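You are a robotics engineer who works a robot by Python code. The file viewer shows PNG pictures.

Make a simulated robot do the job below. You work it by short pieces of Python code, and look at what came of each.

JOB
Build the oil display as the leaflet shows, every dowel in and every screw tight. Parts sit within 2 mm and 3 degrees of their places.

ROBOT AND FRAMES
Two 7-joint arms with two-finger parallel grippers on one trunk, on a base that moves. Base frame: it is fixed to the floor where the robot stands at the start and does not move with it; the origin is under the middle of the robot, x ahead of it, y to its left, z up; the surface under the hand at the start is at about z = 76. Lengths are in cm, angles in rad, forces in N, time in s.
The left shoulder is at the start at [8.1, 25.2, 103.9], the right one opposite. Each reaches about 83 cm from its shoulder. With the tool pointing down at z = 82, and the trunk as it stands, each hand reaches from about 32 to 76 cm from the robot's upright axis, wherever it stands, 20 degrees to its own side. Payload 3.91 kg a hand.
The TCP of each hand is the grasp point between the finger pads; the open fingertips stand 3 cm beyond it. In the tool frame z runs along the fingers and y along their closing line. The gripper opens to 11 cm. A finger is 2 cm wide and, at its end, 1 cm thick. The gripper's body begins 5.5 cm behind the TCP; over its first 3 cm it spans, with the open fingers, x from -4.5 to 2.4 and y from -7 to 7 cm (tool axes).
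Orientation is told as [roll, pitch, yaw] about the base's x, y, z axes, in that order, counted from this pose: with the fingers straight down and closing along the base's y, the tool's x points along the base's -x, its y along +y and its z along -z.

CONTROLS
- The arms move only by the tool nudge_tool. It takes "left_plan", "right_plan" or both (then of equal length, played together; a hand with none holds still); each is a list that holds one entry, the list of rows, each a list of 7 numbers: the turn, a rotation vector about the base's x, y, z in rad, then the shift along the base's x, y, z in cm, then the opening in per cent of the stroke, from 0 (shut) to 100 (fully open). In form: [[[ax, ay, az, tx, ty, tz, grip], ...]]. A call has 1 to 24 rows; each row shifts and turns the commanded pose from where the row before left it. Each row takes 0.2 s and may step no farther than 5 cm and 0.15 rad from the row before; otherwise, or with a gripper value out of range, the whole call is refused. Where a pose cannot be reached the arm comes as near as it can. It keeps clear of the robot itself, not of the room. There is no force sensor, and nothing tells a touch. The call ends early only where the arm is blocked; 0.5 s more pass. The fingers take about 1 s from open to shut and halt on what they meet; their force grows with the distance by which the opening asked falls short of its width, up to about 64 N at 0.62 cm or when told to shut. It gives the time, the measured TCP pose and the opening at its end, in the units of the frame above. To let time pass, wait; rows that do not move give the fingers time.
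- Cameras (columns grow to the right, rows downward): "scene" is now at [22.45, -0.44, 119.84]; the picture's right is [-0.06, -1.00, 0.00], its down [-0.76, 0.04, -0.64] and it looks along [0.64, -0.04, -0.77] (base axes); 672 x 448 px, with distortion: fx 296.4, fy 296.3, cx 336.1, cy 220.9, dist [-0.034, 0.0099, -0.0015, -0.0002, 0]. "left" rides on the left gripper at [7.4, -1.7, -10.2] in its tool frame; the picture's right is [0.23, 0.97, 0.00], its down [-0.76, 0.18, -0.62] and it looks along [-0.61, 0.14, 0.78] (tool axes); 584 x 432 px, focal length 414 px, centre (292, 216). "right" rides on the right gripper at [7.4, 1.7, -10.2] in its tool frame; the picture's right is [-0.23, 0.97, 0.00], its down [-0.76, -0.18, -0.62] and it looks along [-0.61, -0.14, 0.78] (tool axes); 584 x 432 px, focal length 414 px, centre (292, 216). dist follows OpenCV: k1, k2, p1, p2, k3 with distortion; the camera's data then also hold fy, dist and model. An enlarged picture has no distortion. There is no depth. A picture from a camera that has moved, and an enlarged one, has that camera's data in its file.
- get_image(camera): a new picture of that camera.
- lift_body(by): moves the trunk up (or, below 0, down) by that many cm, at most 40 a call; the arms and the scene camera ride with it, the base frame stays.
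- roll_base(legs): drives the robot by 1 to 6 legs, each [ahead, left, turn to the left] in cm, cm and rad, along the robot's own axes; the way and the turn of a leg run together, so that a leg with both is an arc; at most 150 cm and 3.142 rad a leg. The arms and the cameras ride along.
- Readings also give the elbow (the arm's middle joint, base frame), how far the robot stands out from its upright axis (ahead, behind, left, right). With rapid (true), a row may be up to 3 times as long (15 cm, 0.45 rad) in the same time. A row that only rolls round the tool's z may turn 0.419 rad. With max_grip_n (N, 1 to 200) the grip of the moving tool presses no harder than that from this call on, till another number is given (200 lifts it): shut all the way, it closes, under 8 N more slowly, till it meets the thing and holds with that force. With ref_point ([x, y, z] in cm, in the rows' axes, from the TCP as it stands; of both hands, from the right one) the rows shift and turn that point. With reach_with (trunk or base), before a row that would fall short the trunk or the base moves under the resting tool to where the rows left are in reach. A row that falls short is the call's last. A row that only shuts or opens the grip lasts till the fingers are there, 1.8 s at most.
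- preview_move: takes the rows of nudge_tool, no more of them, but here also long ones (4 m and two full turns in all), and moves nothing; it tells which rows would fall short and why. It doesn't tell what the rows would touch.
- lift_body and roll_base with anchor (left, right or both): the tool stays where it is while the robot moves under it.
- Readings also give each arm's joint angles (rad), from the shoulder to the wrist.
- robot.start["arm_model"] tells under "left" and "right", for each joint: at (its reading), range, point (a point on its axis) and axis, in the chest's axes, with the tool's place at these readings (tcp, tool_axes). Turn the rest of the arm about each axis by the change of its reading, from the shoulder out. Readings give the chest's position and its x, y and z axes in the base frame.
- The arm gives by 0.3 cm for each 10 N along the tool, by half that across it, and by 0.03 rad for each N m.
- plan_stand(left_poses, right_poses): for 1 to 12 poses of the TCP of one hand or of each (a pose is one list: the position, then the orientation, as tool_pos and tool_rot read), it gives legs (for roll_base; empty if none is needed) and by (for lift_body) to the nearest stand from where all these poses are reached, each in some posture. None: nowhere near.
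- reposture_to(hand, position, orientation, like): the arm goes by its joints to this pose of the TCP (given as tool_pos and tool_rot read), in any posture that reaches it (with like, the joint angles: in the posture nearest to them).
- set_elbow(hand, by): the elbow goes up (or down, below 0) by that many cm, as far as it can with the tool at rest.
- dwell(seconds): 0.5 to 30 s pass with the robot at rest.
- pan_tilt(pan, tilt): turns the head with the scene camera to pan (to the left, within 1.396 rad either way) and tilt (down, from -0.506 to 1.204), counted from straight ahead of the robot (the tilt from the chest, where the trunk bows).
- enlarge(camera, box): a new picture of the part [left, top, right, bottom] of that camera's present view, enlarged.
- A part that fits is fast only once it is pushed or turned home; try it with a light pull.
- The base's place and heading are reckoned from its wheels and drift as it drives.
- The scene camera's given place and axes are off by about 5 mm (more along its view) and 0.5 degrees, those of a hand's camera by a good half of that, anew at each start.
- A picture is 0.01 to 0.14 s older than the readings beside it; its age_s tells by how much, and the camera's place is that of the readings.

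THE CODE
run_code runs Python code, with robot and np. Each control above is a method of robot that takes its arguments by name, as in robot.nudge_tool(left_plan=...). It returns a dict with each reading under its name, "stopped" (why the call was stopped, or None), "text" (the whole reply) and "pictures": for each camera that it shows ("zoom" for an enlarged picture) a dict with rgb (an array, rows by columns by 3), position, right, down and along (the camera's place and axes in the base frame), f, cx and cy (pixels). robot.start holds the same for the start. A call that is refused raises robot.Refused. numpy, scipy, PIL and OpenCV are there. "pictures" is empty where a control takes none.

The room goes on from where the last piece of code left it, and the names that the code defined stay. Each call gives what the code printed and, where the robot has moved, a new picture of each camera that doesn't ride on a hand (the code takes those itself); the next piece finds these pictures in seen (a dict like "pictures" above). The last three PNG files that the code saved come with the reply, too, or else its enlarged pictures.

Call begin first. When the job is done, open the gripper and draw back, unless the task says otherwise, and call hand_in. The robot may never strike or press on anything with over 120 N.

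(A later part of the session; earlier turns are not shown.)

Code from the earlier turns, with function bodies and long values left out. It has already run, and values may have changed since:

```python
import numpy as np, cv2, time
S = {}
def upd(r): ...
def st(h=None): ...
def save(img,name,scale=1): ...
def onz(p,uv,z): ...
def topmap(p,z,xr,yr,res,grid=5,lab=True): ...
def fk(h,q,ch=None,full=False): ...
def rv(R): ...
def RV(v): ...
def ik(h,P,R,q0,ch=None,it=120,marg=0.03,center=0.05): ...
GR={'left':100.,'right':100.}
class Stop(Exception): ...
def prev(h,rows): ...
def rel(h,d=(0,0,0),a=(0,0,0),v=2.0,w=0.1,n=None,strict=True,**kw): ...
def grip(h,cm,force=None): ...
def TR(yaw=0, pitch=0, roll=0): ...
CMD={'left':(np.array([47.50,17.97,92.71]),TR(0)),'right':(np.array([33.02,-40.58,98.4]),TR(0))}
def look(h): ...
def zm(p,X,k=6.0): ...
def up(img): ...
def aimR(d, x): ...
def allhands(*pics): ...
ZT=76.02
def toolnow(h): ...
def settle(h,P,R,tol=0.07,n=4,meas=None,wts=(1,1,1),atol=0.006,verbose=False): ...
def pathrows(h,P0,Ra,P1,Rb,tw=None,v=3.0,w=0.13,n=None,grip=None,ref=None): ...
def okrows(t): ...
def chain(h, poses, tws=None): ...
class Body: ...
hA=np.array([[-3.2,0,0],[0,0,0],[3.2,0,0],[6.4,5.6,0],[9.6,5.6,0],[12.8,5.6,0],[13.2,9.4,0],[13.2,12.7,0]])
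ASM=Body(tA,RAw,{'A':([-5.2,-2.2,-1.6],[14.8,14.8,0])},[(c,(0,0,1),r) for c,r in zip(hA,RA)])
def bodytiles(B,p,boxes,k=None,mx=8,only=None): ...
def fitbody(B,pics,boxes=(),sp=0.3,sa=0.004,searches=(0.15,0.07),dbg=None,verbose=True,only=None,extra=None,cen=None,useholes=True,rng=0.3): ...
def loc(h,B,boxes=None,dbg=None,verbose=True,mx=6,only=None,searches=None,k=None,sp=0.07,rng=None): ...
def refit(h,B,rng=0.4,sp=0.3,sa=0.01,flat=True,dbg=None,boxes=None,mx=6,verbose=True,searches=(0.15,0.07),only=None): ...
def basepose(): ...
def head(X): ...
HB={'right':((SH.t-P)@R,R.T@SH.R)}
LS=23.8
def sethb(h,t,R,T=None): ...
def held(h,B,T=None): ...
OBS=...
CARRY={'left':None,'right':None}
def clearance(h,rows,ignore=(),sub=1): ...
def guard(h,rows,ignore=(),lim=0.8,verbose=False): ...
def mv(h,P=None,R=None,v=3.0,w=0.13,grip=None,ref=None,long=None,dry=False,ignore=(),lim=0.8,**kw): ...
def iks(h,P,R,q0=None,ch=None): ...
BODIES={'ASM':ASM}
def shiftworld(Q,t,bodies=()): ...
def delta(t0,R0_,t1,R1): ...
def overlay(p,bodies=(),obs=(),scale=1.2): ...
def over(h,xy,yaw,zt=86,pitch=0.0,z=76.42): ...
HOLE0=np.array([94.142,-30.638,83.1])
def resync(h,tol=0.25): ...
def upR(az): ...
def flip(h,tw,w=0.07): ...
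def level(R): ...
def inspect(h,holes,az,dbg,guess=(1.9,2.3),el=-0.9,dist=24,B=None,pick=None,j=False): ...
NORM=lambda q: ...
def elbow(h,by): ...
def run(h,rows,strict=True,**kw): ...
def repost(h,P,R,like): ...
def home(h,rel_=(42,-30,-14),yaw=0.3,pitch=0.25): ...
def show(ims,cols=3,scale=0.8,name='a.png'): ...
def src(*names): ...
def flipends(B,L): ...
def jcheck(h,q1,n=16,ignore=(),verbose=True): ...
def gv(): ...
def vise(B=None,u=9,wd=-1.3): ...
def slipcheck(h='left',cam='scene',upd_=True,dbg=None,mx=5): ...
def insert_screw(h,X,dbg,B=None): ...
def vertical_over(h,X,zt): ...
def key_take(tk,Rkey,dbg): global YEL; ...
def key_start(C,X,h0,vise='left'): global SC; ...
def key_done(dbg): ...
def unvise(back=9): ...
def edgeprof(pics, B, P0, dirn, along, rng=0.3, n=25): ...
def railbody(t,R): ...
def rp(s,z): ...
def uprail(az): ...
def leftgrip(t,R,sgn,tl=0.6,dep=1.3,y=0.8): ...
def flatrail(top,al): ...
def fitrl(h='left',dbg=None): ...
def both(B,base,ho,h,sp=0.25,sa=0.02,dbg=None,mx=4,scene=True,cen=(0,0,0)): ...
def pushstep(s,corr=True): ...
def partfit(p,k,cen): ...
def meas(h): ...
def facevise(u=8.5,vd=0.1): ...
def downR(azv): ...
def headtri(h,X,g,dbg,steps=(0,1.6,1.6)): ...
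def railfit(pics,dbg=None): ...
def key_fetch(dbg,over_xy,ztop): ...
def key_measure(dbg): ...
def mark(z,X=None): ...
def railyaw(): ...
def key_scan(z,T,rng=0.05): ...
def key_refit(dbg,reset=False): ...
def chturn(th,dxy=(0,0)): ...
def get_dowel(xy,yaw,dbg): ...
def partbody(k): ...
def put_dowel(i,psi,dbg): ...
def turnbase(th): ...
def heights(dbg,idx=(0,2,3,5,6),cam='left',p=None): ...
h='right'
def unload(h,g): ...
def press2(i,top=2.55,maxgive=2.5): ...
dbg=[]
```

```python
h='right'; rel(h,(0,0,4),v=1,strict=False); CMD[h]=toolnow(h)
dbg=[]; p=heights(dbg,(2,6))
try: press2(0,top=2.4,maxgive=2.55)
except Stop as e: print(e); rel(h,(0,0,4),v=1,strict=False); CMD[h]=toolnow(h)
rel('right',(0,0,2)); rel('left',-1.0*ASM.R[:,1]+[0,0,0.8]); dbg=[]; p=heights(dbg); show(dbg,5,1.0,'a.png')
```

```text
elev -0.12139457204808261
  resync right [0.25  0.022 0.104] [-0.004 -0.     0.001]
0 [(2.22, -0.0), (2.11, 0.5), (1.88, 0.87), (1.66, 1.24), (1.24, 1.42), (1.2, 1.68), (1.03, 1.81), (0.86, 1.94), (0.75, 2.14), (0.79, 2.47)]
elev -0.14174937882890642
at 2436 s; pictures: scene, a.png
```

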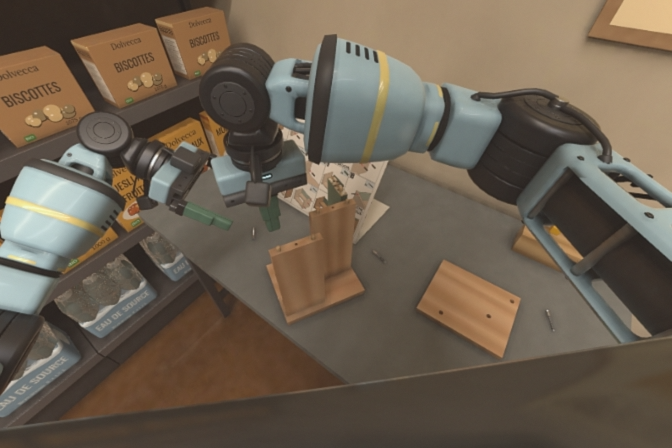

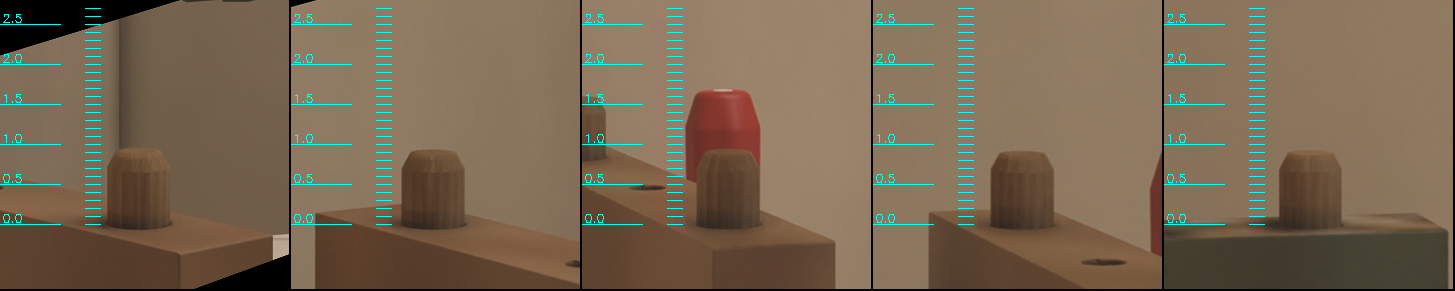

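```python
ASM.extra=[(np.array([*(hA[i][:2]-0.45),LS]),np.array([*(hA[i][:2]+0.45),LS+0.9])) for i in (0,2,3,5,6)]
def sidebody(t,R): return Body(t,R,{'B':([-5.2,-2.2,0],[14.8,14.8,1.6])},[((*hA[i][:2],1.6),(0,0,1),0.54) for i in (1,4,7)]+[((*hA[i][:2],0),(0,0,-1),0.4) for i in (0,2,3,5,6)])
SB=sidebody([60.7,-14.5,ZT],upR(-0.04)); OBS.pop('B'); BODIES['SB']=SB
h='right'; grip(h,11); mv(h,[60,-8,110],TR(1.0,0)); P,R=over(h,(66.5,-19.5),0.3,zt=100); mv(h,P,R); resync(h); st(h)
p=refit(h,SB,rng=1.2,sp=0.8,sa=0.04,searches=(0.4,0.2,0.08)); SB.R=level(SB.R); SB.t[2]=ZT; print(SB.t,np.arctan2(SB.R[1,1],SB.R[0,1]))
show([up(overlay(p,[SB]))],1,1,'a.png')
```

```text
right [58.94, -20.24, 99.96] [0.007, -0.004, 0.297] gap 11.01 q [1.447, 1.286, -1.438, 2.253, 1.403, -1.494, 1.379] elb [59.19, -51.07, 121.62]
fitbody segs 11 holes 4 med 0.0020 inl 0.98 x [ 0.     0.001  0.007 -0.316 -0.366  0.01 ] sd [0.003 0.002 0.005]
[ 60.346 -14.912  76.02 ] -0.032529281601226215
at 2441 s; pictures: scene, a.png
```

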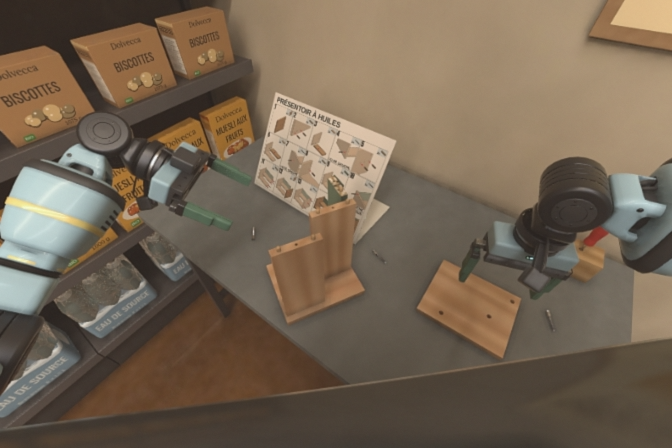

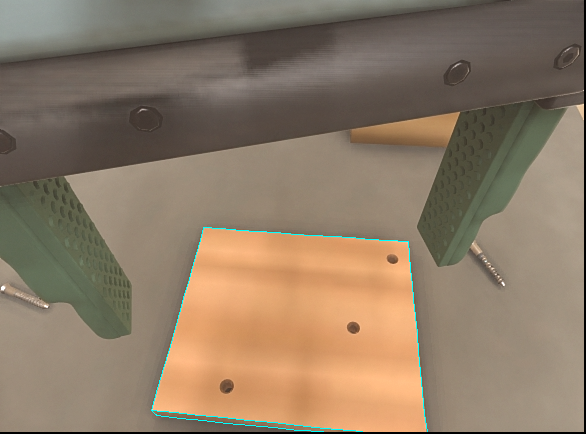

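```python
h='right'; azw=np.arctan2(SB.R[1,1],SB.R[0,1]); R=TR(azw,-0.3)
Pp=SB.W([4.8,8.5,1.6])+[0,0,3.21]
D=np.array([-24,-4.5,0])
print(chain(h,[(Pp+[0,0,3],R),(Pp,R),(Pp+D,R),(Pp+D+[-5.5,-1,0],R),(Pp+D+[-3,-1,3],R)])[:250])
mv(h,Pp+[0,0,3],R); resync(h); mv(h,Pp+[0,0,0.5],R,v=1,ignore=['tip']); settle(h,Pp+[0,0,0.5],R,tol=0.12,atol=0.008,n=2)
off=toolnow(h)[0]-CMD[h][0]; rel(h,(0,0,-0.85),v=0.3); print('give',toolnow(h)[0]-CMD[h][0]-off)
rel(h,D/3,v=1.0); SB.t=SB.t+D/3; t0=SB.t.copy(); p=refit(h,SB,rng=0.8,sp=0.5,sa=0.03); print('lag',SB.t-t0,'give',toolnow(h)[0]-CMD[h][0]-off)
show([up(overlay(p,[SB],['table']))],1,1,'a.png')
```

```text
every row is in reach
give [0.167 0.071 0.268]
fitbody segs 0 holes 0 med 0.0000 inl 0.00 x [0. 0. 0. 0. 0. 0.] sd [0.5  0.5  0.04]
lag [-0.  0.  0.] give [-0.087 -0.039  0.204]
at 2447 s; pictures: scene, a.png
```

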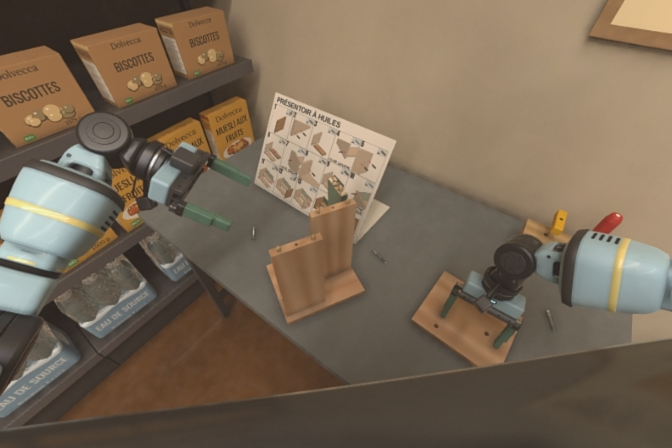

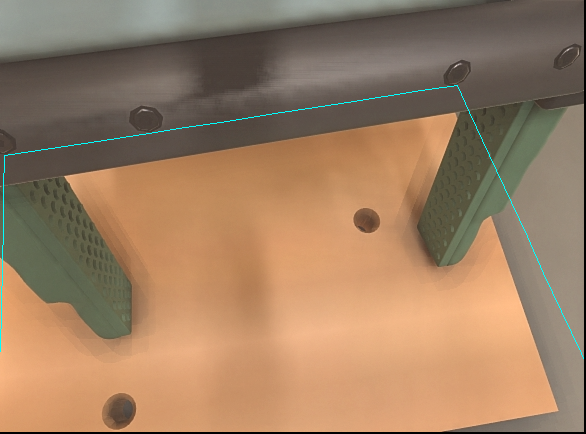

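```python
h='right'; p=look(h)
Ha=onz(p,np.array([584-1-119,432-1-410.]),77.62); Hb=onz(p,np.array([584-1-366,432-1-220.]),77.62); print(Ha,Hb,np.linalg.norm(Ha-Hb))
azv=np.arctan2(*(Hb-Ha)[[1,0]])-np.arctan2(5.6,9.6); SB.t=np.r_[Ha[:2],ZT]; SB.R=upR(azv+np.pi/2)
rel(h,(0,0,2.5),v=0.6); resync(h); p=refit(h,SB,rng=0.4,sp=0.5,sa=0.03); SB.R=level(SB.R); SB.t[2]=ZT; azw=np.arctan2(SB.R[1,1],SB.R[0,1]); print(SB.t,azw)
R=TR(azw,-0.3); Pp=SB.W([4.8,8.5,1.6])+[0,0,3.21]
mv(h,Pp+[0,0,2],R); resync(h); mv(h,Pp+[0,0,0.5],R,v=1,ignore=['tip']); settle(h,Pp+[0,0,0.5],R,tol=0.12,atol=0.008,n=2)
off=toolnow(h)[0]-CMD[h][0]; rel(h,(0,0,-0.7),v=0.3); rel(h,(0,0,-0.55),v=0.3); print('give',toolnow(h)[0]-CMD[h][0]-off)
sethb(h,SB.t,SB.R)
rel(h,(-6,-1.2,0),v=0.8); held(h,SB); p=look(h); print('give',toolnow(h)[0]-CMD[h][0]-off)
show([up(overlay(p,[SB])),overlay(zm(look('scene'),SB.W([4.8,6,1]),3),[SB])],2,1,'a.png')
```

```text
[ 56.7   -15.086  77.62 ] [ 61.13  -25.241  77.62 ] 11.080053665701206
fitbody segs 3 holes 2 med 0.0005 inl 1.00 x [-0.     0.    -0.001  0.04   0.039  0.034] sd [0.004 0.005 0.014]
[ 56.748 -15.039  76.02 ] -0.11806423299296365
  resync right [ 0.034 -0.312  0.093] [ 0.004 -0.001 -0.   ]
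give [-0.137  0.116  0.622]
give [0.353 0.428 0.59 ]
at 2454 s; pictures: scene, a.png
```

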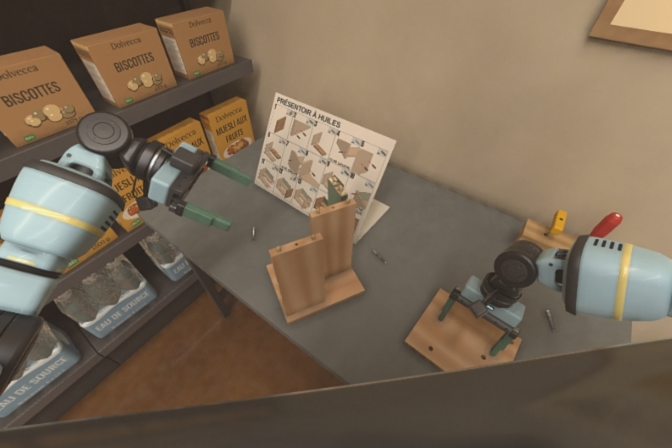

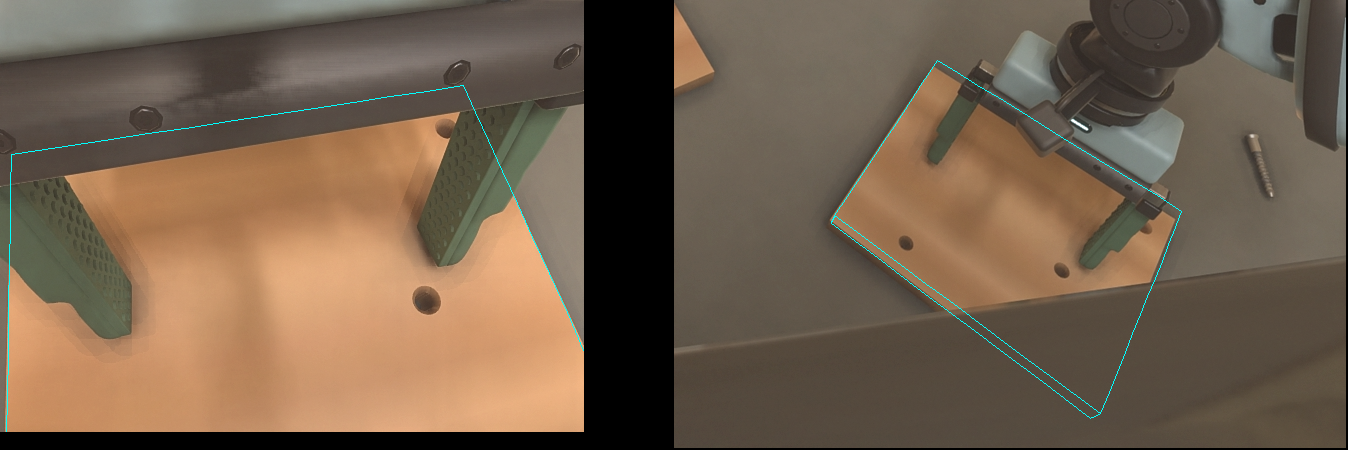

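```python
h='right'
def slideto(t,Rb,v=0.9):
    held(h,SB); P,R=CMD[h]; a=rv(Rb@SB.R.T)*[0,0,1]; T=toolnow(h); Pn=np.r_[t[:2],0]+RV(a)@(T[0]-SB.t); d=(Pn-T[0])*[1,1,0]
    rows=[[*(a/8),*(d/8),GR[h]]]*8; m=prev(h,rows); c=guard(h,rows,ignore=['SB'])
    if not okrows(m) or c: raise Stop('%s %s'%(m,c))
    rel(h,d,a,v=v,w=0.02); held(h,SB); t0=SB.t.copy(); p=refit(h,SB,rng=0.5,sp=0.4,sa=0.02); SB.R=level(SB.R); SB.t[2]=ZT; sethb(h,SB.t,SB.R); print(SB.t,'lag',SB.t-t0,'give',toolnow(h)[0]-CMD[h][0]-off); return p
p=slideto(np.array([39,-19.5]),upR(-0.05)); st(h)
p=slideto(np.array([31.4,-20.2]),upR(-0.05)); st(h)
pl=look('left'); show([up(overlay(p,[SB])),up(overlay(pl,[SB],['table']))],2,1,'a.png')
```

```text
fitbody segs 1 holes 1 med 0.0015 inl 1.00 x [-0.001  0.     0.009  0.027  0.061  0.036] sd [0.021 0.016 0.029]
[ 39.027 -19.493  76.02 ] lag [-0.019  0.007  0.053] give [0.389 0.412 0.676]
right [47.07, -24.54, 80.83] [-0.001, 0.287, -0.053] gap 11.0 q [0.998, 1.199, -1.669, 2.138, 1.175, -1.025, 1.738] elb [57.37, -51.1, 114.8]
fitbody segs 1 holes 1 med 0.0020 inl 1.00 x [-0.002  0.    -0.012  0.043 -0.009  0.04 ] sd [0.02  0.016 0.029]
[ 31.455 -20.267  76.02 ] lag [0.108 0.067 0.028] give [0.353 0.266 0.606]
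right [39.42, -25.38, 80.68] [0.001, 0.292, -0.059] gap 11.0 q [0.876, 1.161, -1.7, 2.306, 0.923, -1.049, 2.005] elb [56.56, -50.96, 112.45]
at 2459 s; pictures: scene, a.png
```

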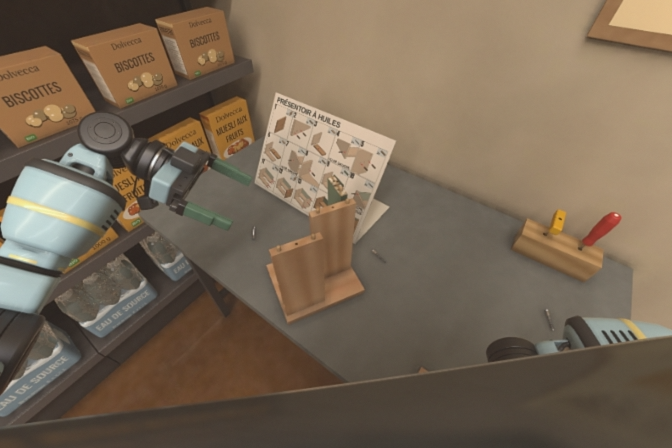

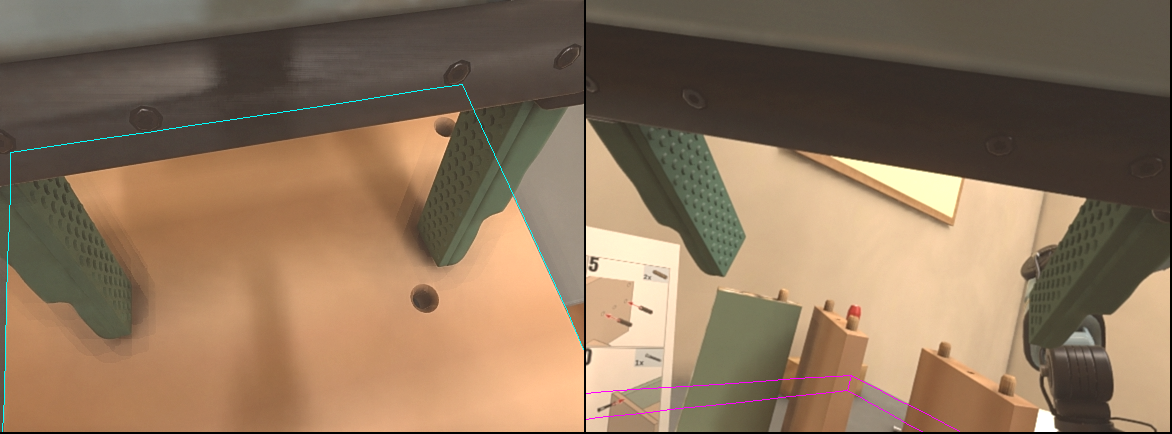

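```python
E=onz(p,np.array([584-1-576,432-1-304.]),76.02); print(E,SB.L(E))
z=zm(p,E,4); save(topmap(z,76.02,(32,38),(-39,-33),0.015,grid=1),'a.png')
```

```text
[ 34.537 -37.055  76.02 ] [16.561  4.135  0.   ]
at 2459 s; pictures: a.png
```

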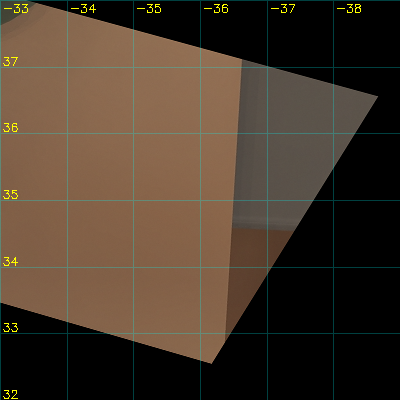

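```python
h='right'; unload(h,0.65); rel(h,(0.5,0,1.2),v=0.5); resync(h); mv(h,CMD[h][0]+[12,-2,7]); resync(h); st(h)
b=OBS['table'][0]; OBS['table']=[(b[0]+[0.85,0,0],b[1],b[2],b[3])]
azw=np.arctan2(SB.R[1,1],SB.R[0,1]); azt=azw+0.2; zt=np.array([np.cos(azt),np.sin(azt),0]); Rg=aimR(zt,np.cross(zt,[0,0,1])); Pg=SB.W([9.8,0.3,0.8]); print(Pg,Rg)
for q0 in iks(h,Pg,Rg,q0=np.array([-0.7,0.1,-0.4,1.5,0.6,1.3,-2.0])):
    print('sol',q0.round(2)); q=q0
    for P,pit in ((Pg-8*zt,0),(Pg-8*zt+[0,0,12],0),(Pg+10*zt+[0,0,14],0),(Pg+25*zt+[0,0,14],0),(Pg+30*zt+[0,0,14],0.5),(Pg+30*zt+[0,0,14],1.0)):
        R=RV(np.cross([0,0,1],zt)*pit)@Rg
        for it in range(1): q,e1,e2=ik(h,P,R,q,center=0.0)
        print('     ',P.round(0),pit,q.round(2),round(e1,2),fk(h,q,full=True)[2][3].round(0))
```

```text
right [51.49, -27.8, 88.99] [0.0, 0.302, -0.059] gap 11.01 q [1.122, 1.436, -1.56, 2.244, 1.428, -1.15, 1.541] elb [55.73, -56.02, 120.85]
[ 31.136 -30.066  76.82 ] [[ 0.136  0.     0.991]
 [-0.991  0.     0.136]
 [ 0.    -1.     0.   ]]
sol [-0.75 -0.05 -0.35  1.48  0.74  1.33 -2.19]
      [ 23. -31.  77.] 0 [-0.79 -0.11 -0.42  1.31  0.67  1.53 -2.12] 0.0 [  7. -48. 104.]
      [ 23. -31.  89.] 0 [-1.11 -0.05 -0.5   1.81  0.6   1.4  -2.29] 0.0 [  4. -53. 113.]
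      [ 41. -29.  91.] 0 [-0.94 -0.03 -0.24  2.17  0.87  0.89 -2.5 ] 0.0 [  7. -52. 108.]
      [ 56. -27.  91.] 0 [-0.57 -0.12  0.09  2.17  1.2   0.46 -2.77] 0.0 [ 12. -45.  99.]
      [ 61. -26.  91.] 0.5 [-0.27 -0.36  0.37  2.37 -0.2  -0.74 -1.51] 0.0 [ 14. -34.  95.]
      [ 61. -26.  91.] 1.0 [ 0.02 -0.25  0.44  2.41 -0.18 -1.58 -1.58] 0.0 [ 24. -31.  92.]
sol [-0.76 -0.1  -0.29  1.48 -2.48 -1.29  1.  ]
      [ 23. -31.  77.] 0 [-0.81 -0.15 -0.35  1.31 -2.54 -1.5   1.06] 0.0 [  6. -47. 105.]
      [ 23. -31.  89.] 0 [-1.12 -0.08 -0.48  1.81 -2.57 -1.38  0.88] 0.0 [  4. -52. 113.]
      [ 41. -29.  91.] 0 [-0.95 -0.07 -0.22  2.17 -2.32 -0.86  0.68] 0.0 [  6. -51. 108.]
      [ 56. -27.  91.] 0 [-0.57 -0.17  0.12  2.17 -2.01 -0.41  0.42] 0.0 [ 11. -44.  99.]
      [ 61. -26.  91.] 0.5 [-0.27 -0.37  0.54  2.35 -2.83  0.71  1.25] 1.44 [ 14. -34.  95.]
      [ 61. -26.  91.] 1.0 [ 0.01 -0.37  0.78  2.42 -2.83  1.46  1.24] 2.38 [ 21. -29.  93.]
at 2462 s; pictures: scene
```

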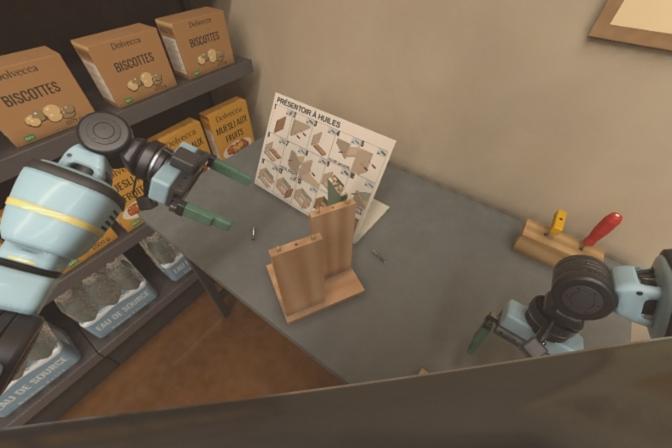

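```python
h='right'; Rg=aimR(zt,np.cross([0,0,1],zt)); grip(h,6)
mv(h,[64,-28,100],TR(0.1,0.3)); resync(h); st(h)
Ps=Pg+28*zt+[0,0,20]
for seed in ([-0.5,0.0,0.0,2.1,1.2,0.5,0.4],[-0.4,0.4,-0.3,2.1,1.5,0.7,0.2]):
    q1,e1,e2=ik(h,Ps,Rg,np.array(seed),center=0.0); print(Ps,q1.round(2),e1,fk(h,q1,full=True)[2][3]); print(jcheck(h,q1))
```

```text
resync right [-0.043  0.345  0.082] [ 0.001 -0.002 -0.004]
right [64.06, -27.77, 100.06] [0.001, -0.301, 0.096] gap 5.94 q [1.285, 1.559, -1.358, 2.36, 1.082, -1.363, 1.487] elb [53.91, -58.41, 124.26]
[ 58.874 -26.245  96.82 ] [-0.47 -0.3   0.24  2.34  1.82  0.2  -0.35] 1.0658141036401503e-14 [ 10.905 -38.988  97.722]
    [ 63.9 -27.6 100.1] [ 0.3   0.03 -0.95]
    [47.7 -6.9 99.9] [-0.26  0.6  -0.76]
    [ 39.6   2.1 111.6] [-0.44  0.9   0.03]
    [ 52.3  -3.1 114.6] [0.32 0.81 0.49]
    [ 58.9 -26.2  96.8] [0.99 0.14 0.  ]
[(9.3, 'elbow', 'SB', 12), (9.3, 'tip', 'ASM', 7), (10.1, 'elbow', 'table', 11), (10.4, 'finger', 'ASM', 8), (11.7, 'body', 'ASM', 8), (12.4, 'body', 'SB', 16)]
[ 58.874 -26.245  96.82 ] [-0.52  0.29 -0.08  2.34  1.78  0.83 -0.06] 2.5618982671915014e-14 [ 22.097 -53.905  98.511]
    [ 63.9 -27.6 100.1] [ 0.3   0.03 -0.95]
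    [ 50. -10.  98.] [-0.2   0.62 -0.76]
    [ 42.8  -1.3 105.9] [-0.31  0.95 -0.06]
    [ 52.1  -5.3 108.5] [0.39 0.85 0.34]
    [ 58.9 -26.2  96.8] [0.99 0.14 0.  ]
[(8.4, 'tip', 'ASM', 9), (10.1, 'finger', 'ASM', 9), (12.4, 'body', 'SB', 16), (13.2, 'wrist', 'SB', 16), (13.3, 'forearm', 'SB', 16), (13.7, 'body', 'table', 16)]
at 2465 s; pictures: scene
```

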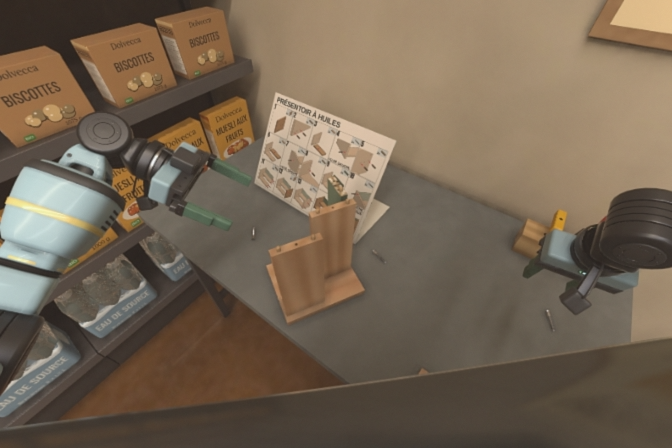

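```python
h='right'
def flatR(az): z=np.array([np.cos(az),np.sin(az),0]); return aimR(z,np.cross([0,0,1],z))
mv(h,[68,-12,99],TR(0.9,0.6)); resync(h); st(h)
elbow(h,104-S['right_elbow'][2])
P2=np.array([64,-10,99.])
print(mv(h,P2,flatR(1.3),dry=True)); print(chain(h,[(P2,flatR(1.3)),(np.array([60,-26,95.]),flatR(0.14)),(Pg+8*zt+[0,0,11],Rg),(Pg-8*zt+[0,0,10],Rg),(Pg-8*zt,Rg),(Pg,Rg)])[:400])
```

```text
resync right [-0.046 -0.402 -0.414] [-0.002 -0.002 -0.   ]
right [67.84, -12.3, 98.62] [-0.003, -0.6, 0.903] gap 5.94 q [1.333, 1.274, -1.445, 2.143, 0.866, -0.974, 0.864] elb [59.1, -51.05, 119.94]
elbow [52.45, -48.61, 104.28] [ 0.438  0.878 -0.278  2.142  0.749 -1.405  0.431] None
clear [(12.3, 'elbow', 'table', 13), (13.0, 'forearm', 'SB', 13), (14.3, 'forearm', 'table', 13), (15.2, 'elbow', 'SB', 13), (15.9, 'body', 'table', 13)] q [-0.057  0.423  0.144  2.012  1.668 -0.574  0.419]
True
right hand would fall short: row 11, 12, 13, 14, 15, 16, 17, 18, 19, 20, 21, 22, 23, 24 (row 11: the arm would meet the robot's body; short by 3.9 cm and 0.0 rad; no clear posture reaches the last pose from here; it does with the base 0.0 cm ahead and 10.0 to the left; with reach_with the robot looks for a place from which the rows are in reach)
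at 2469 s; pictures: scene
```

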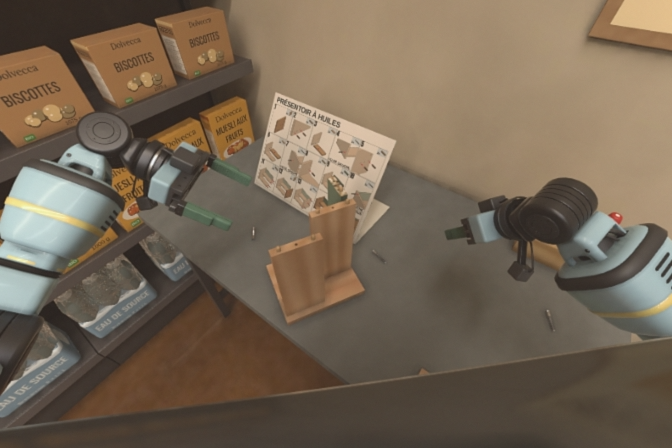

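```python
h='right'; mv(h,[60,-12,98],flatR(1.1)); resync(h); st(h)
def goto(x,y,th,anchor='both'):
    b=basepose(); d=np.array([x,y])-b[:2]; c,s=np.cos(b[2]),np.sin(b[2]); legs=[]
    if np.linalg.norm(d)>0.3: legs.append([float(c*d[0]+s*d[1]),float(-s*d[0]+c*d[1]),0.0])
    if abs(th-b[2])>0.02: legs.append([0,0,float(th-b[2])])
    r=upd(robot.roll_base(legs=legs,**({'anchor':anchor} if anchor else {}))); print('stopped',r['stopped'])
    for hh_ in ('left','right'): CMD[hh_]=toolnow(hh_)
    print(basepose()); st()
    if r['stopped']: raise Stop(r['text'])
goto(-2,-6,0.45)
t0,R0_=ASM.t.copy(),ASM.R.copy(); p=refit('left',ASM,rng=1.2,sp=0.8,sa=0.02); ASM.R=level(ASM.R); ASM.t[2]=ZT+1.6
Q,t=delta(t0,R0_,ASM.t,ASM.R); print(ASM.t-t0,rv(Q)); SB.t=Q@SB.t+t; SB.R=Q@SB.R; shiftworld(Q,t); HOLE0=Q@HOLE0+t
head(SB.W([5,5,0])); ps=look('scene'); show([up(overlay(p,[ASM])),overlay(ps,[ASM,SB],['table'])],2,1,'a.png')
```

```text
resync right [0.16  0.33  0.201] [-0.     0.001  0.003]
right [60.14, -11.66, 98.15] [1.569, 0.001, -0.468] gap 5.94 q [-0.253, 0.527, 0.005, 2.18, 1.257, -0.15, 0.799] elb [33.97, -53.92, 97.37]
stopped None
[-1.64  -6.35   0.448]
left [42.73, 26.55, 107.0] [-0.099, -1.03, -0.976] gap 10.99 q [1.042, 0.44, -0.571, 1.408, 1.644, -1.391, -0.906] elb [6.15, 39.53, 107.03]
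right [60.25, -11.95, 98.21] [1.574, 0.003, -0.476] gap 5.94 q [0.628, 1.066, -0.888, 1.606, 0.503, 0.389, 2.115] elb [31.29, -49.44, 109.51]
fitbody segs 25 holes 0 med 0.0079 inl 0.89 x [ 0.005  0.004 -0.036 -0.433  0.256  0.172] sd [0.016 0.026 0.005]
[-0.476  0.575  0.   ] [ 0.     0.    -0.036]
at 2481 s; pictures: scene, a.png
```

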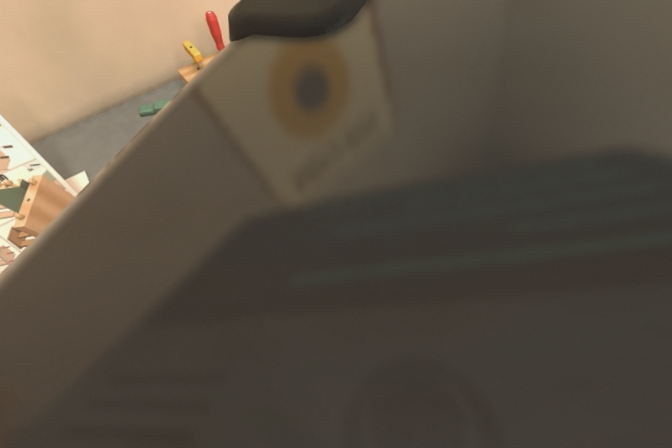

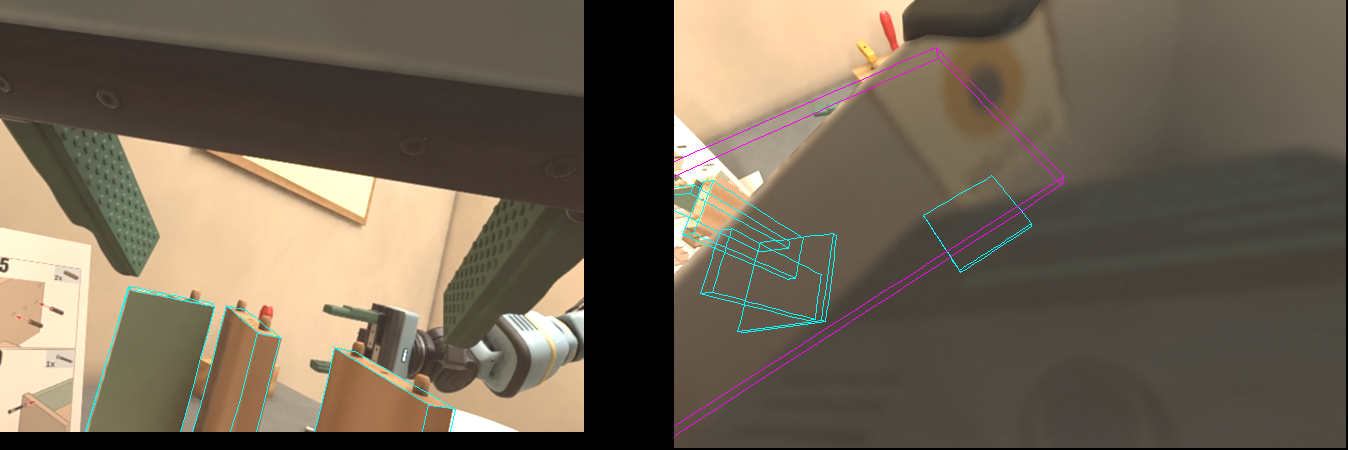

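```python
upd(robot.pan_tilt(pan=-0.55,tilt=0.55)); ps=look('scene'); save(overlay(ps,[ASM,SB],['table','holder','leaflet','yellow']),'a.png',1.6); print(ps['position'],ps['along'])
```

```text
[ 10.3   -5.89 145.29] [ 0.848 -0.089 -0.522]
at 2482 s; pictures: scene, a.png
```

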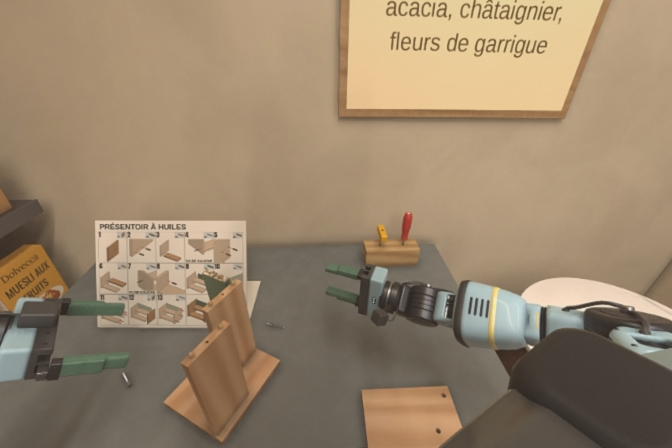

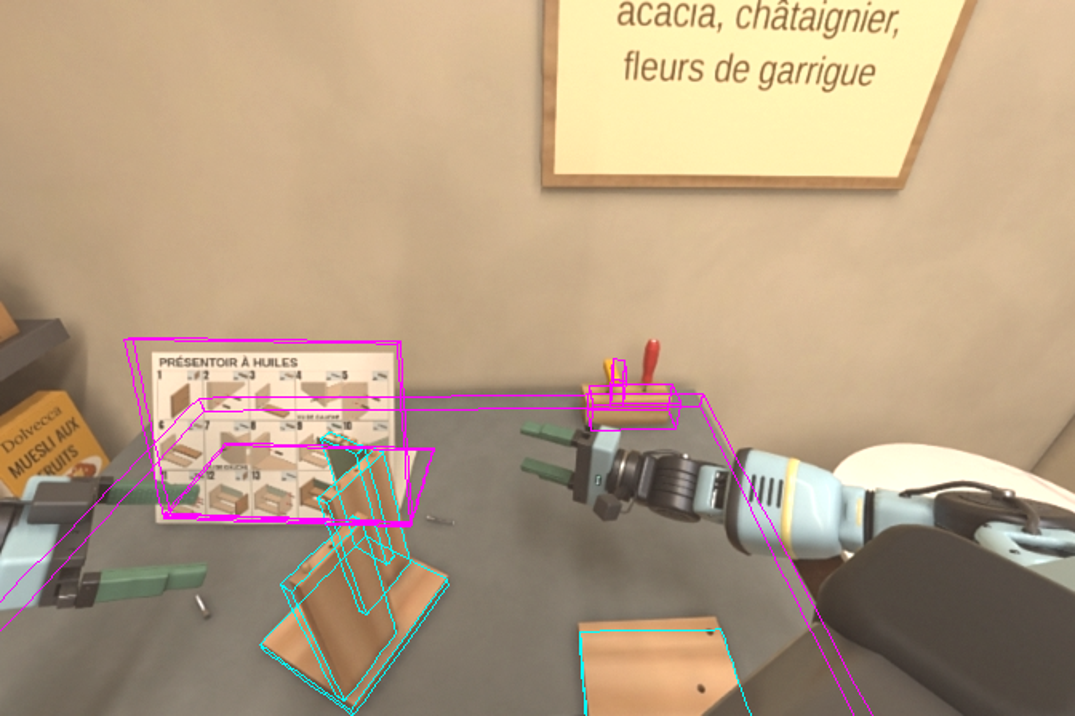

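```python
Qi,ti=Q.T,-Q.T@t; SB.t=Qi@SB.t+ti; SB.R=Qi@SB.R; shiftworld(Qi,ti); HOLE0=Qi@HOLE0+ti
upd(robot.pan_tilt(pan=-0.55,tilt=0.72))
ps=loc('scene',ASM); t0=SB.t.copy(); bb=allhands(ps); pics=bodytiles(SB,ps,bb,mx=4)
SB.t,SB.R=fitbody(SB,pics,bb,sp=(1,1,0.05),sa=(0.002,0.002,0.02),rng=1.2,searches=(0.4,0.2,0.1)); SB.R=level(SB.R); SB.t[2]=ZT; print(SB.t-t0,np.arctan2(SB.R[1,1],SB.R[0,1]))
save(overlay(ps,[ASM,SB],['table','holder','leaflet','yellow']),'a.png',1.6)
h='right'; azw=np.arctan2(SB.R[1,1],SB.R[0,1]); azt=azw+0.2; zt=np.array([np.cos(azt),np.sin(azt),0]); Rg=flatR(azt); Pg=SB.W([9.8,0.3,0.8]); print(Pg)
print(chain(h,[(np.array([52,-26,94.]),Rg),(Pg+8*zt+[0,0,11],Rg),(Pg-8*zt+[0,0,10],Rg),(Pg-8*zt,Rg),(Pg,Rg)])[:400])
```

```text
fitbody segs 40 holes 4 med 0.0102 inl 0.87 x [ 0.013  0.001  0.022  0.881 -2.119 -0.088] sd [0.012 0.01  0.006]
fitbody segs 8 holes 2 med 0.0041 inl 0.81 x [-0.002 -0.002 -0.024 -1.432  1.039  0.102] sd [0.015 0.006 0.028]
[-1.304  1.179 -0.   ] -0.08705135395062132
[ 29.598 -28.877  76.82 ]
every row is in reach
at 2483 s; pictures: scene, a.png
```

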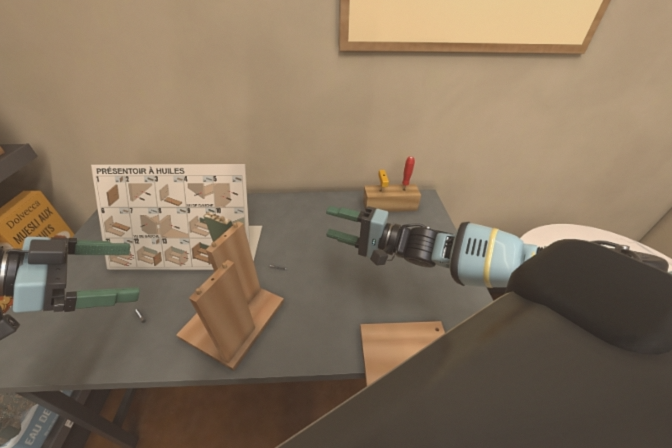

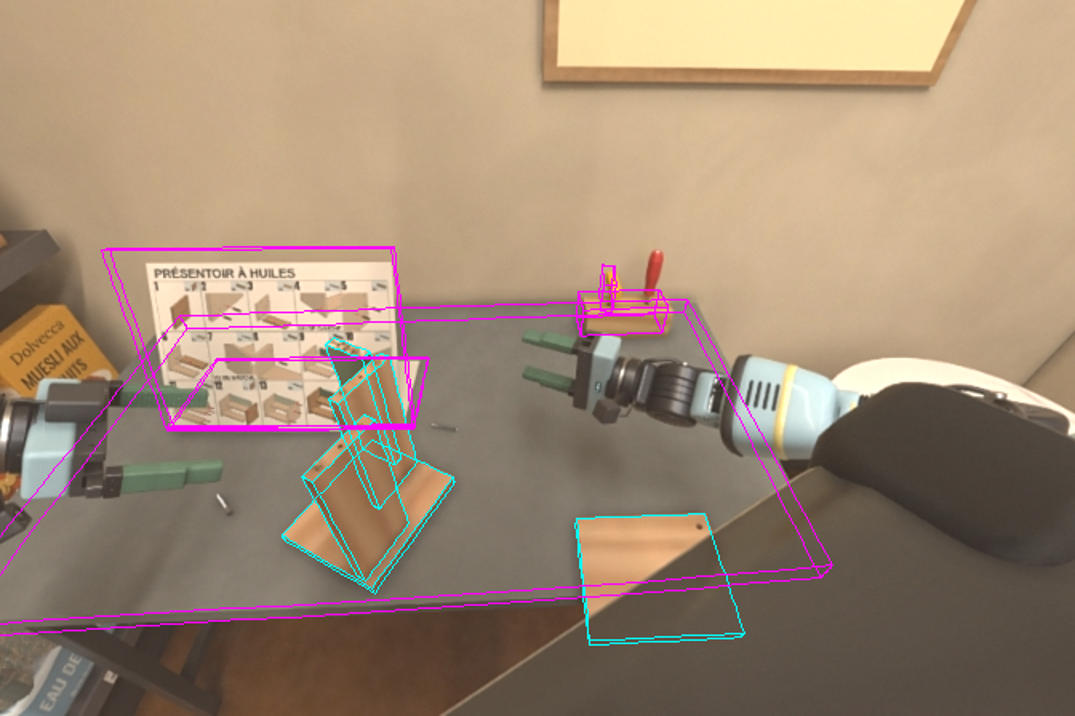

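```python
h='right'; grip(h,7)
mv(h,[52,-26,94],Rg,lim=2); resync(h); st(h)
mv(h,Pg+8*zt+[0,0,12],Rg,lim=2); mv(h,Pg-9*zt+[0,0,11],Rg,lim=2); resync(h); st(h)
t0=SB.t.copy(); p=refit(h,SB,rng=1.5,sp=1.0,sa=0.03,searches=(0.5,0.25,0.1)); SB.R=level(SB.R); SB.t[2]=ZT; print(SB.t,SB.t-t0,np.arctan2(SB.R[1,1],SB.R[0,1]))
save(np.rot90(overlay(p,[SB],['table']),1),'a.png',1.3)
```

```text
right [52.07, -26.17, 94.12] [1.569, -0.006, -1.453] gap 7.03 q [-0.159, -0.075, 0.374, 2.059, 0.311, -0.155, 1.311] elb [2.49, -30.49, 92.64]
Traceback (most recent call last):
  File "code266", line 4, in <module>
    mv(h,Pg+8*zt+[0,0,12],Rg,lim=2); mv(h,Pg-9*zt+[0,0,11],Rg,lim=2); resync(h); st(h)
    ~~^^^^^^^^^^^^^^^^^^^^^^^^^^^^^
Stop: right hand would fall short: row 5, 6, 7, 8, 9, 10, 11, 12 (row 5: the arm would meet the robot's body; short by 0.7 cm and 0.0 rad; another posture of the arm reaches the last pose; with reach_with the robot looks for a place from which the rows are in reach)
at 2486 s; pictures: scene
```

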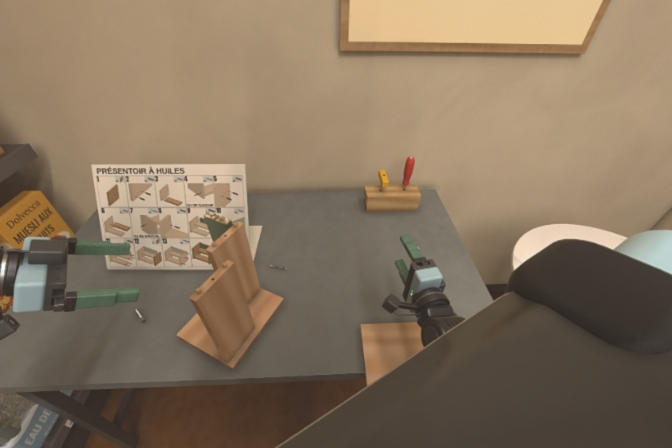

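```python
h='right'; elbow(h,5); st(h)
print(chain(h,[(Pg+8*zt+[0,0,12],Rg),(Pg-9*zt+[0,0,11],Rg),(Pg-9*zt,Rg),(Pg,Rg)])[:400])
```

```text
resync right [ 0.204 -0.051  0.208] [-0.004 -0.     0.004]
elbow [6.13, -43.1, 95.4] [-0.253  0.342  0.086  2.061 -1.096 -0.419  2.998] None
right [52.25, -26.15, 94.15] [1.572, -0.005, -1.454] gap 7.03 q [-0.253, 0.342, 0.086, 2.061, -1.096, -0.419, 2.998] elb [6.13, -43.1, 95.4]
right hand would fall short: row 3, 4, 5, 6, 7, 8, 9, 10, 11, 12, 13, 14, 15, 16, 17, 18 (row 3: the arm would meet the robot's body; short by 1.4 cm and 0.0 rad; another posture of the arm reaches the last pose; with reach_with the robot looks for a place from which the rows are in reach)
at 2488 s; pictures: scene
```

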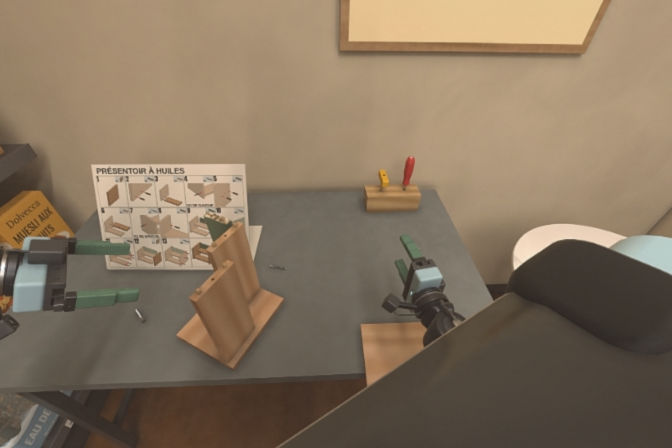

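```python
h='right'; P,R=CMD[h]; P=P+[0,0,1.0]
q1,e1,e2=ik(h,P,R,np.array([-0.25,0.6,-0.2,2.06,1.8,0.7,0]),center=0.0); print(q1,fk(h,q1,full=True)[2][3]); c=jcheck(h,q1); print(c)
if c[0][0]>4: repost(h,P,R,q1); print(chain(h,[(Pg+8*zt+[0,0,12],Rg),(Pg-9*zt+[0,0,11],Rg),(Pg-9*zt,Rg),(Pg,Rg)])[:400])
```

```text
[-0.254  0.626 -0.091  2.087  2.032  0.691  0.064] [ 11.106 -49.341  99.149]
    [ 52.1 -26.   94.3] [0.99 0.12 0.  ]
    [ 49.9 -18.8  93.4] [ 0.87  0.49 -0.07]
    [ 48.2 -16.5  97.8] [0.77 0.61 0.15]
    [ 49.9 -20.3 100.4] [0.87 0.41 0.28]
    [ 52.2 -26.1  95.2] [0.99 0.12 0.  ]
[(8.8, 'body', 'SB', 2), (10.2, 'finger', 'SB', 3), (10.4, 'body', 'table', 2), (10.7, 'forearm', 'SB', 0), (10.7, 'wrist', 'SB', 0), (11.3, 'finger', 'table', 2)]
right [52.16, -26.08, 95.19] [1.57, -0.005, -1.448] gap 7.03 q [-0.257, 0.637, -0.096, 2.091, 2.037, 0.696, 0.068] elb [11.34, -49.9, 99.23]
every row is in reach
at 2494 s; pictures: scene
```

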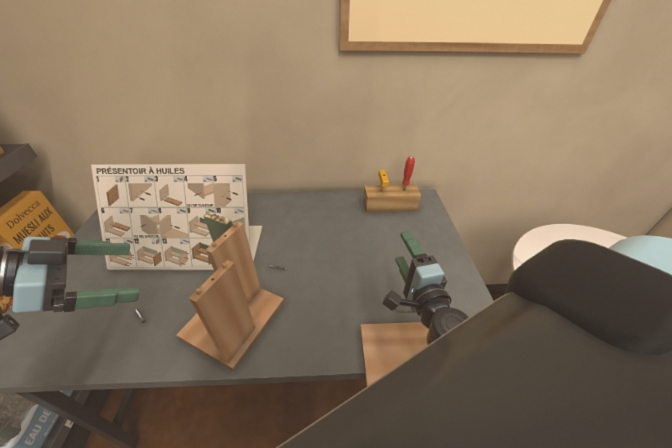

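```python
h='right'
mv(h,Pg+8*zt+[0,0,12],Rg,lim=2); st(h); mv(h,Pg-9*zt+[0,0,11],Rg,lim=2); resync(h); st(h)
t0=SB.t.copy(); p=refit(h,SB,rng=1.5,sp=1.0,sa=0.03,searches=(0.5,0.25,0.1)); SB.R=level(SB.R); SB.t[2]=ZT; print(SB.t,SB.t-t0,np.arctan2(SB.R[1,1],SB.R[0,1]))
save(np.rot90(overlay(p,[SB],['table']),1),'a.png',1.3)
```

```text
right [37.76, -27.75, 88.94] [1.573, 0.005, -1.465] gap 7.03 q [-0.62, 0.517, -0.19, 2.101, 1.443, 0.836, 0.499] elb [0.65, -50.49, 102.26]
  resync right [-0.251  0.035  0.116] [ 0.     0.    -0.004]
right [20.34, -29.89, 87.96] [1.57, 0.0, -1.463] gap 7.03 q [-0.948, 0.49, -0.398, 2.054, 1.031, 1.189, 0.745] elb [-6.38, -52.5, 109.31]
fitbody segs 14 holes 6 med 0.0009 inl 1.00 x [ 0.     0.     0.027  1.37  -0.995 -0.012] sd [0.031 0.009 0.015]
[ 31.379 -20.244  76.02 ] [ 1.228 -1.156  0.   ] -0.05995527625161476
at 2497 s; pictures: scene, a.png
```

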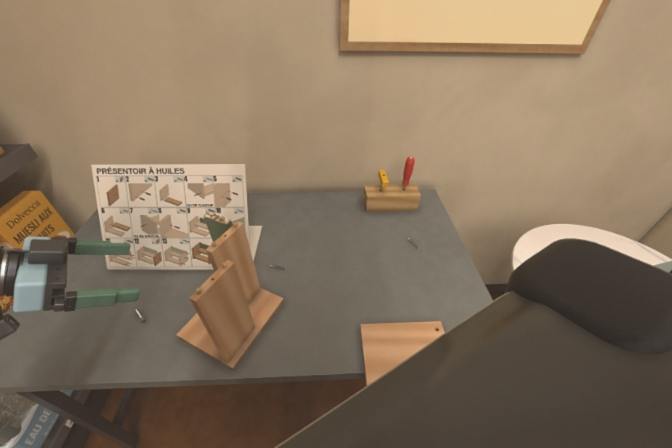

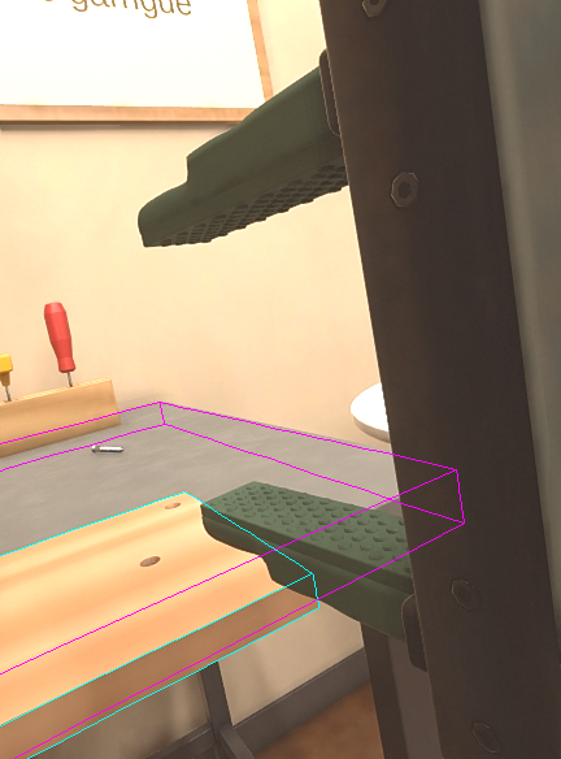

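```python
h='right'; azw=np.arctan2(SB.R[1,1],SB.R[0,1]); azt=azw+0.2; zt=np.array([np.cos(azt),np.sin(azt),0]); Rg=flatR(azt); Pg=SB.W([9.8,0.2,0.8]); grip(h,5)
mv(h,Pg-9*zt+[0,0,-2.2],Rg,v=2,lim=1.5); resync(h); st(h)
p=loc(h,SB); 
save(np.rot90(overlay(p,[SB],['table']),1),'a.png',1.3)
```

```text
right [22.26, -31.12, 74.53] [1.572, 0.003, -1.435] gap 5.06 q [-0.621, 0.407, -0.459, 1.485, 0.972, 1.258, 1.035] elb [-2.59, -47.52, 101.22]
fitbody segs 3 holes 0 med 0.0014 inl 1.00 x [ 0.001 -0.    -0.    -0.038  0.002  0.008] sd [0.052 0.07  0.032]
at 2499 s; pictures: scene, a.png
```

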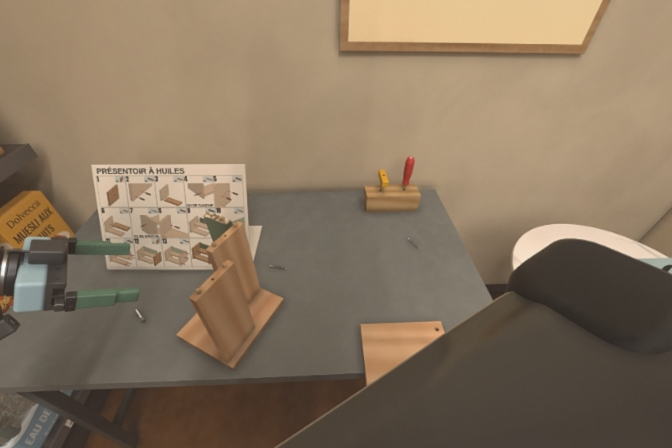

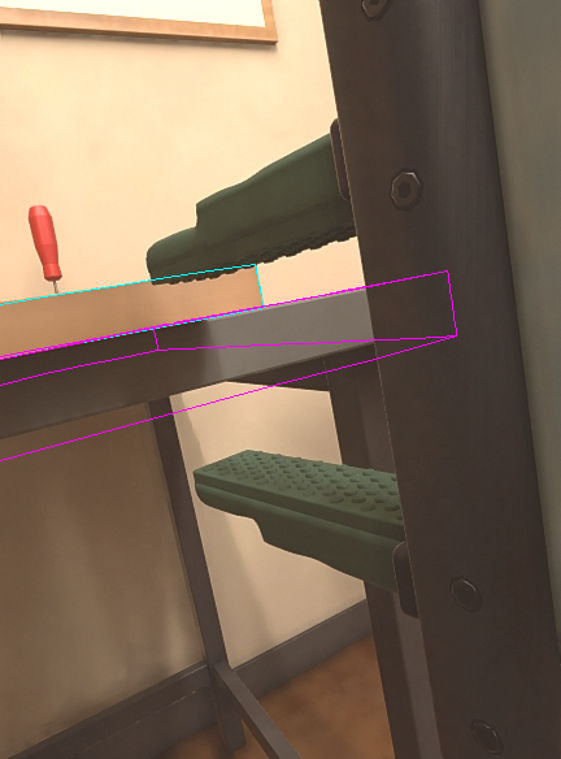

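```python
h='right'
mv(h,Pg-9*zt,Rg,v=1.2); settle(h,Pg-8*zt,Rg,tol=0.1,atol=0.006,n=2); p=loc(h,SB); d=toolnow(h)[0]-p['tool'][0]; print(d)
mv(h,CMD[h][0]+7*zt,v=1.2,lim=0.5); mv(h,CMD[h][0]+1*zt,v=0.5,lim=0.3,ignore=[('tip','table')]); print(settle(h,Pg+d*[0,0,1],Rg,tol=0.07,atol=0.006,n=3,wts=(0.4,0.3,1)))
T=toolnow(h); g=grip(h,0,64); print('gap',g)
if not 1.3<g<1.75: raise Stop('gap')
sethb(h,SB.t+d*[0,0,1],SB.R,T); t,Q=HB[h]; print(t,Q); CARRY[h]='SB'
rel(h,(0,0,2.5),v=0.5); held(h,SB); p=look(h); ps=look('scene')
show([np.rot90(overlay(p,[SB]),1),overlay(zm(ps,SB.W([4,8,1]),3),[SB])],2,1,'a.png')
```

```text
fitbody segs 9 holes 0 med 0.0020 inl 1.00 x [ 0.001  0.     0.    -0.013  0.01  -0.052] sd [0.037 0.038 0.008]
[-0.013  0.012 -0.058]
(array([0.047, 0.003, 0.005]), array([-0.   ,  0.   ,  0.001]))
gap 1.57
[ 9.642 -0.798  1.789] [[-0.98  -0.198  0.   ]
 [ 0.    -0.     1.   ]
 [-0.198  0.98   0.001]]
at 2508 s; pictures: scene, a.png
```

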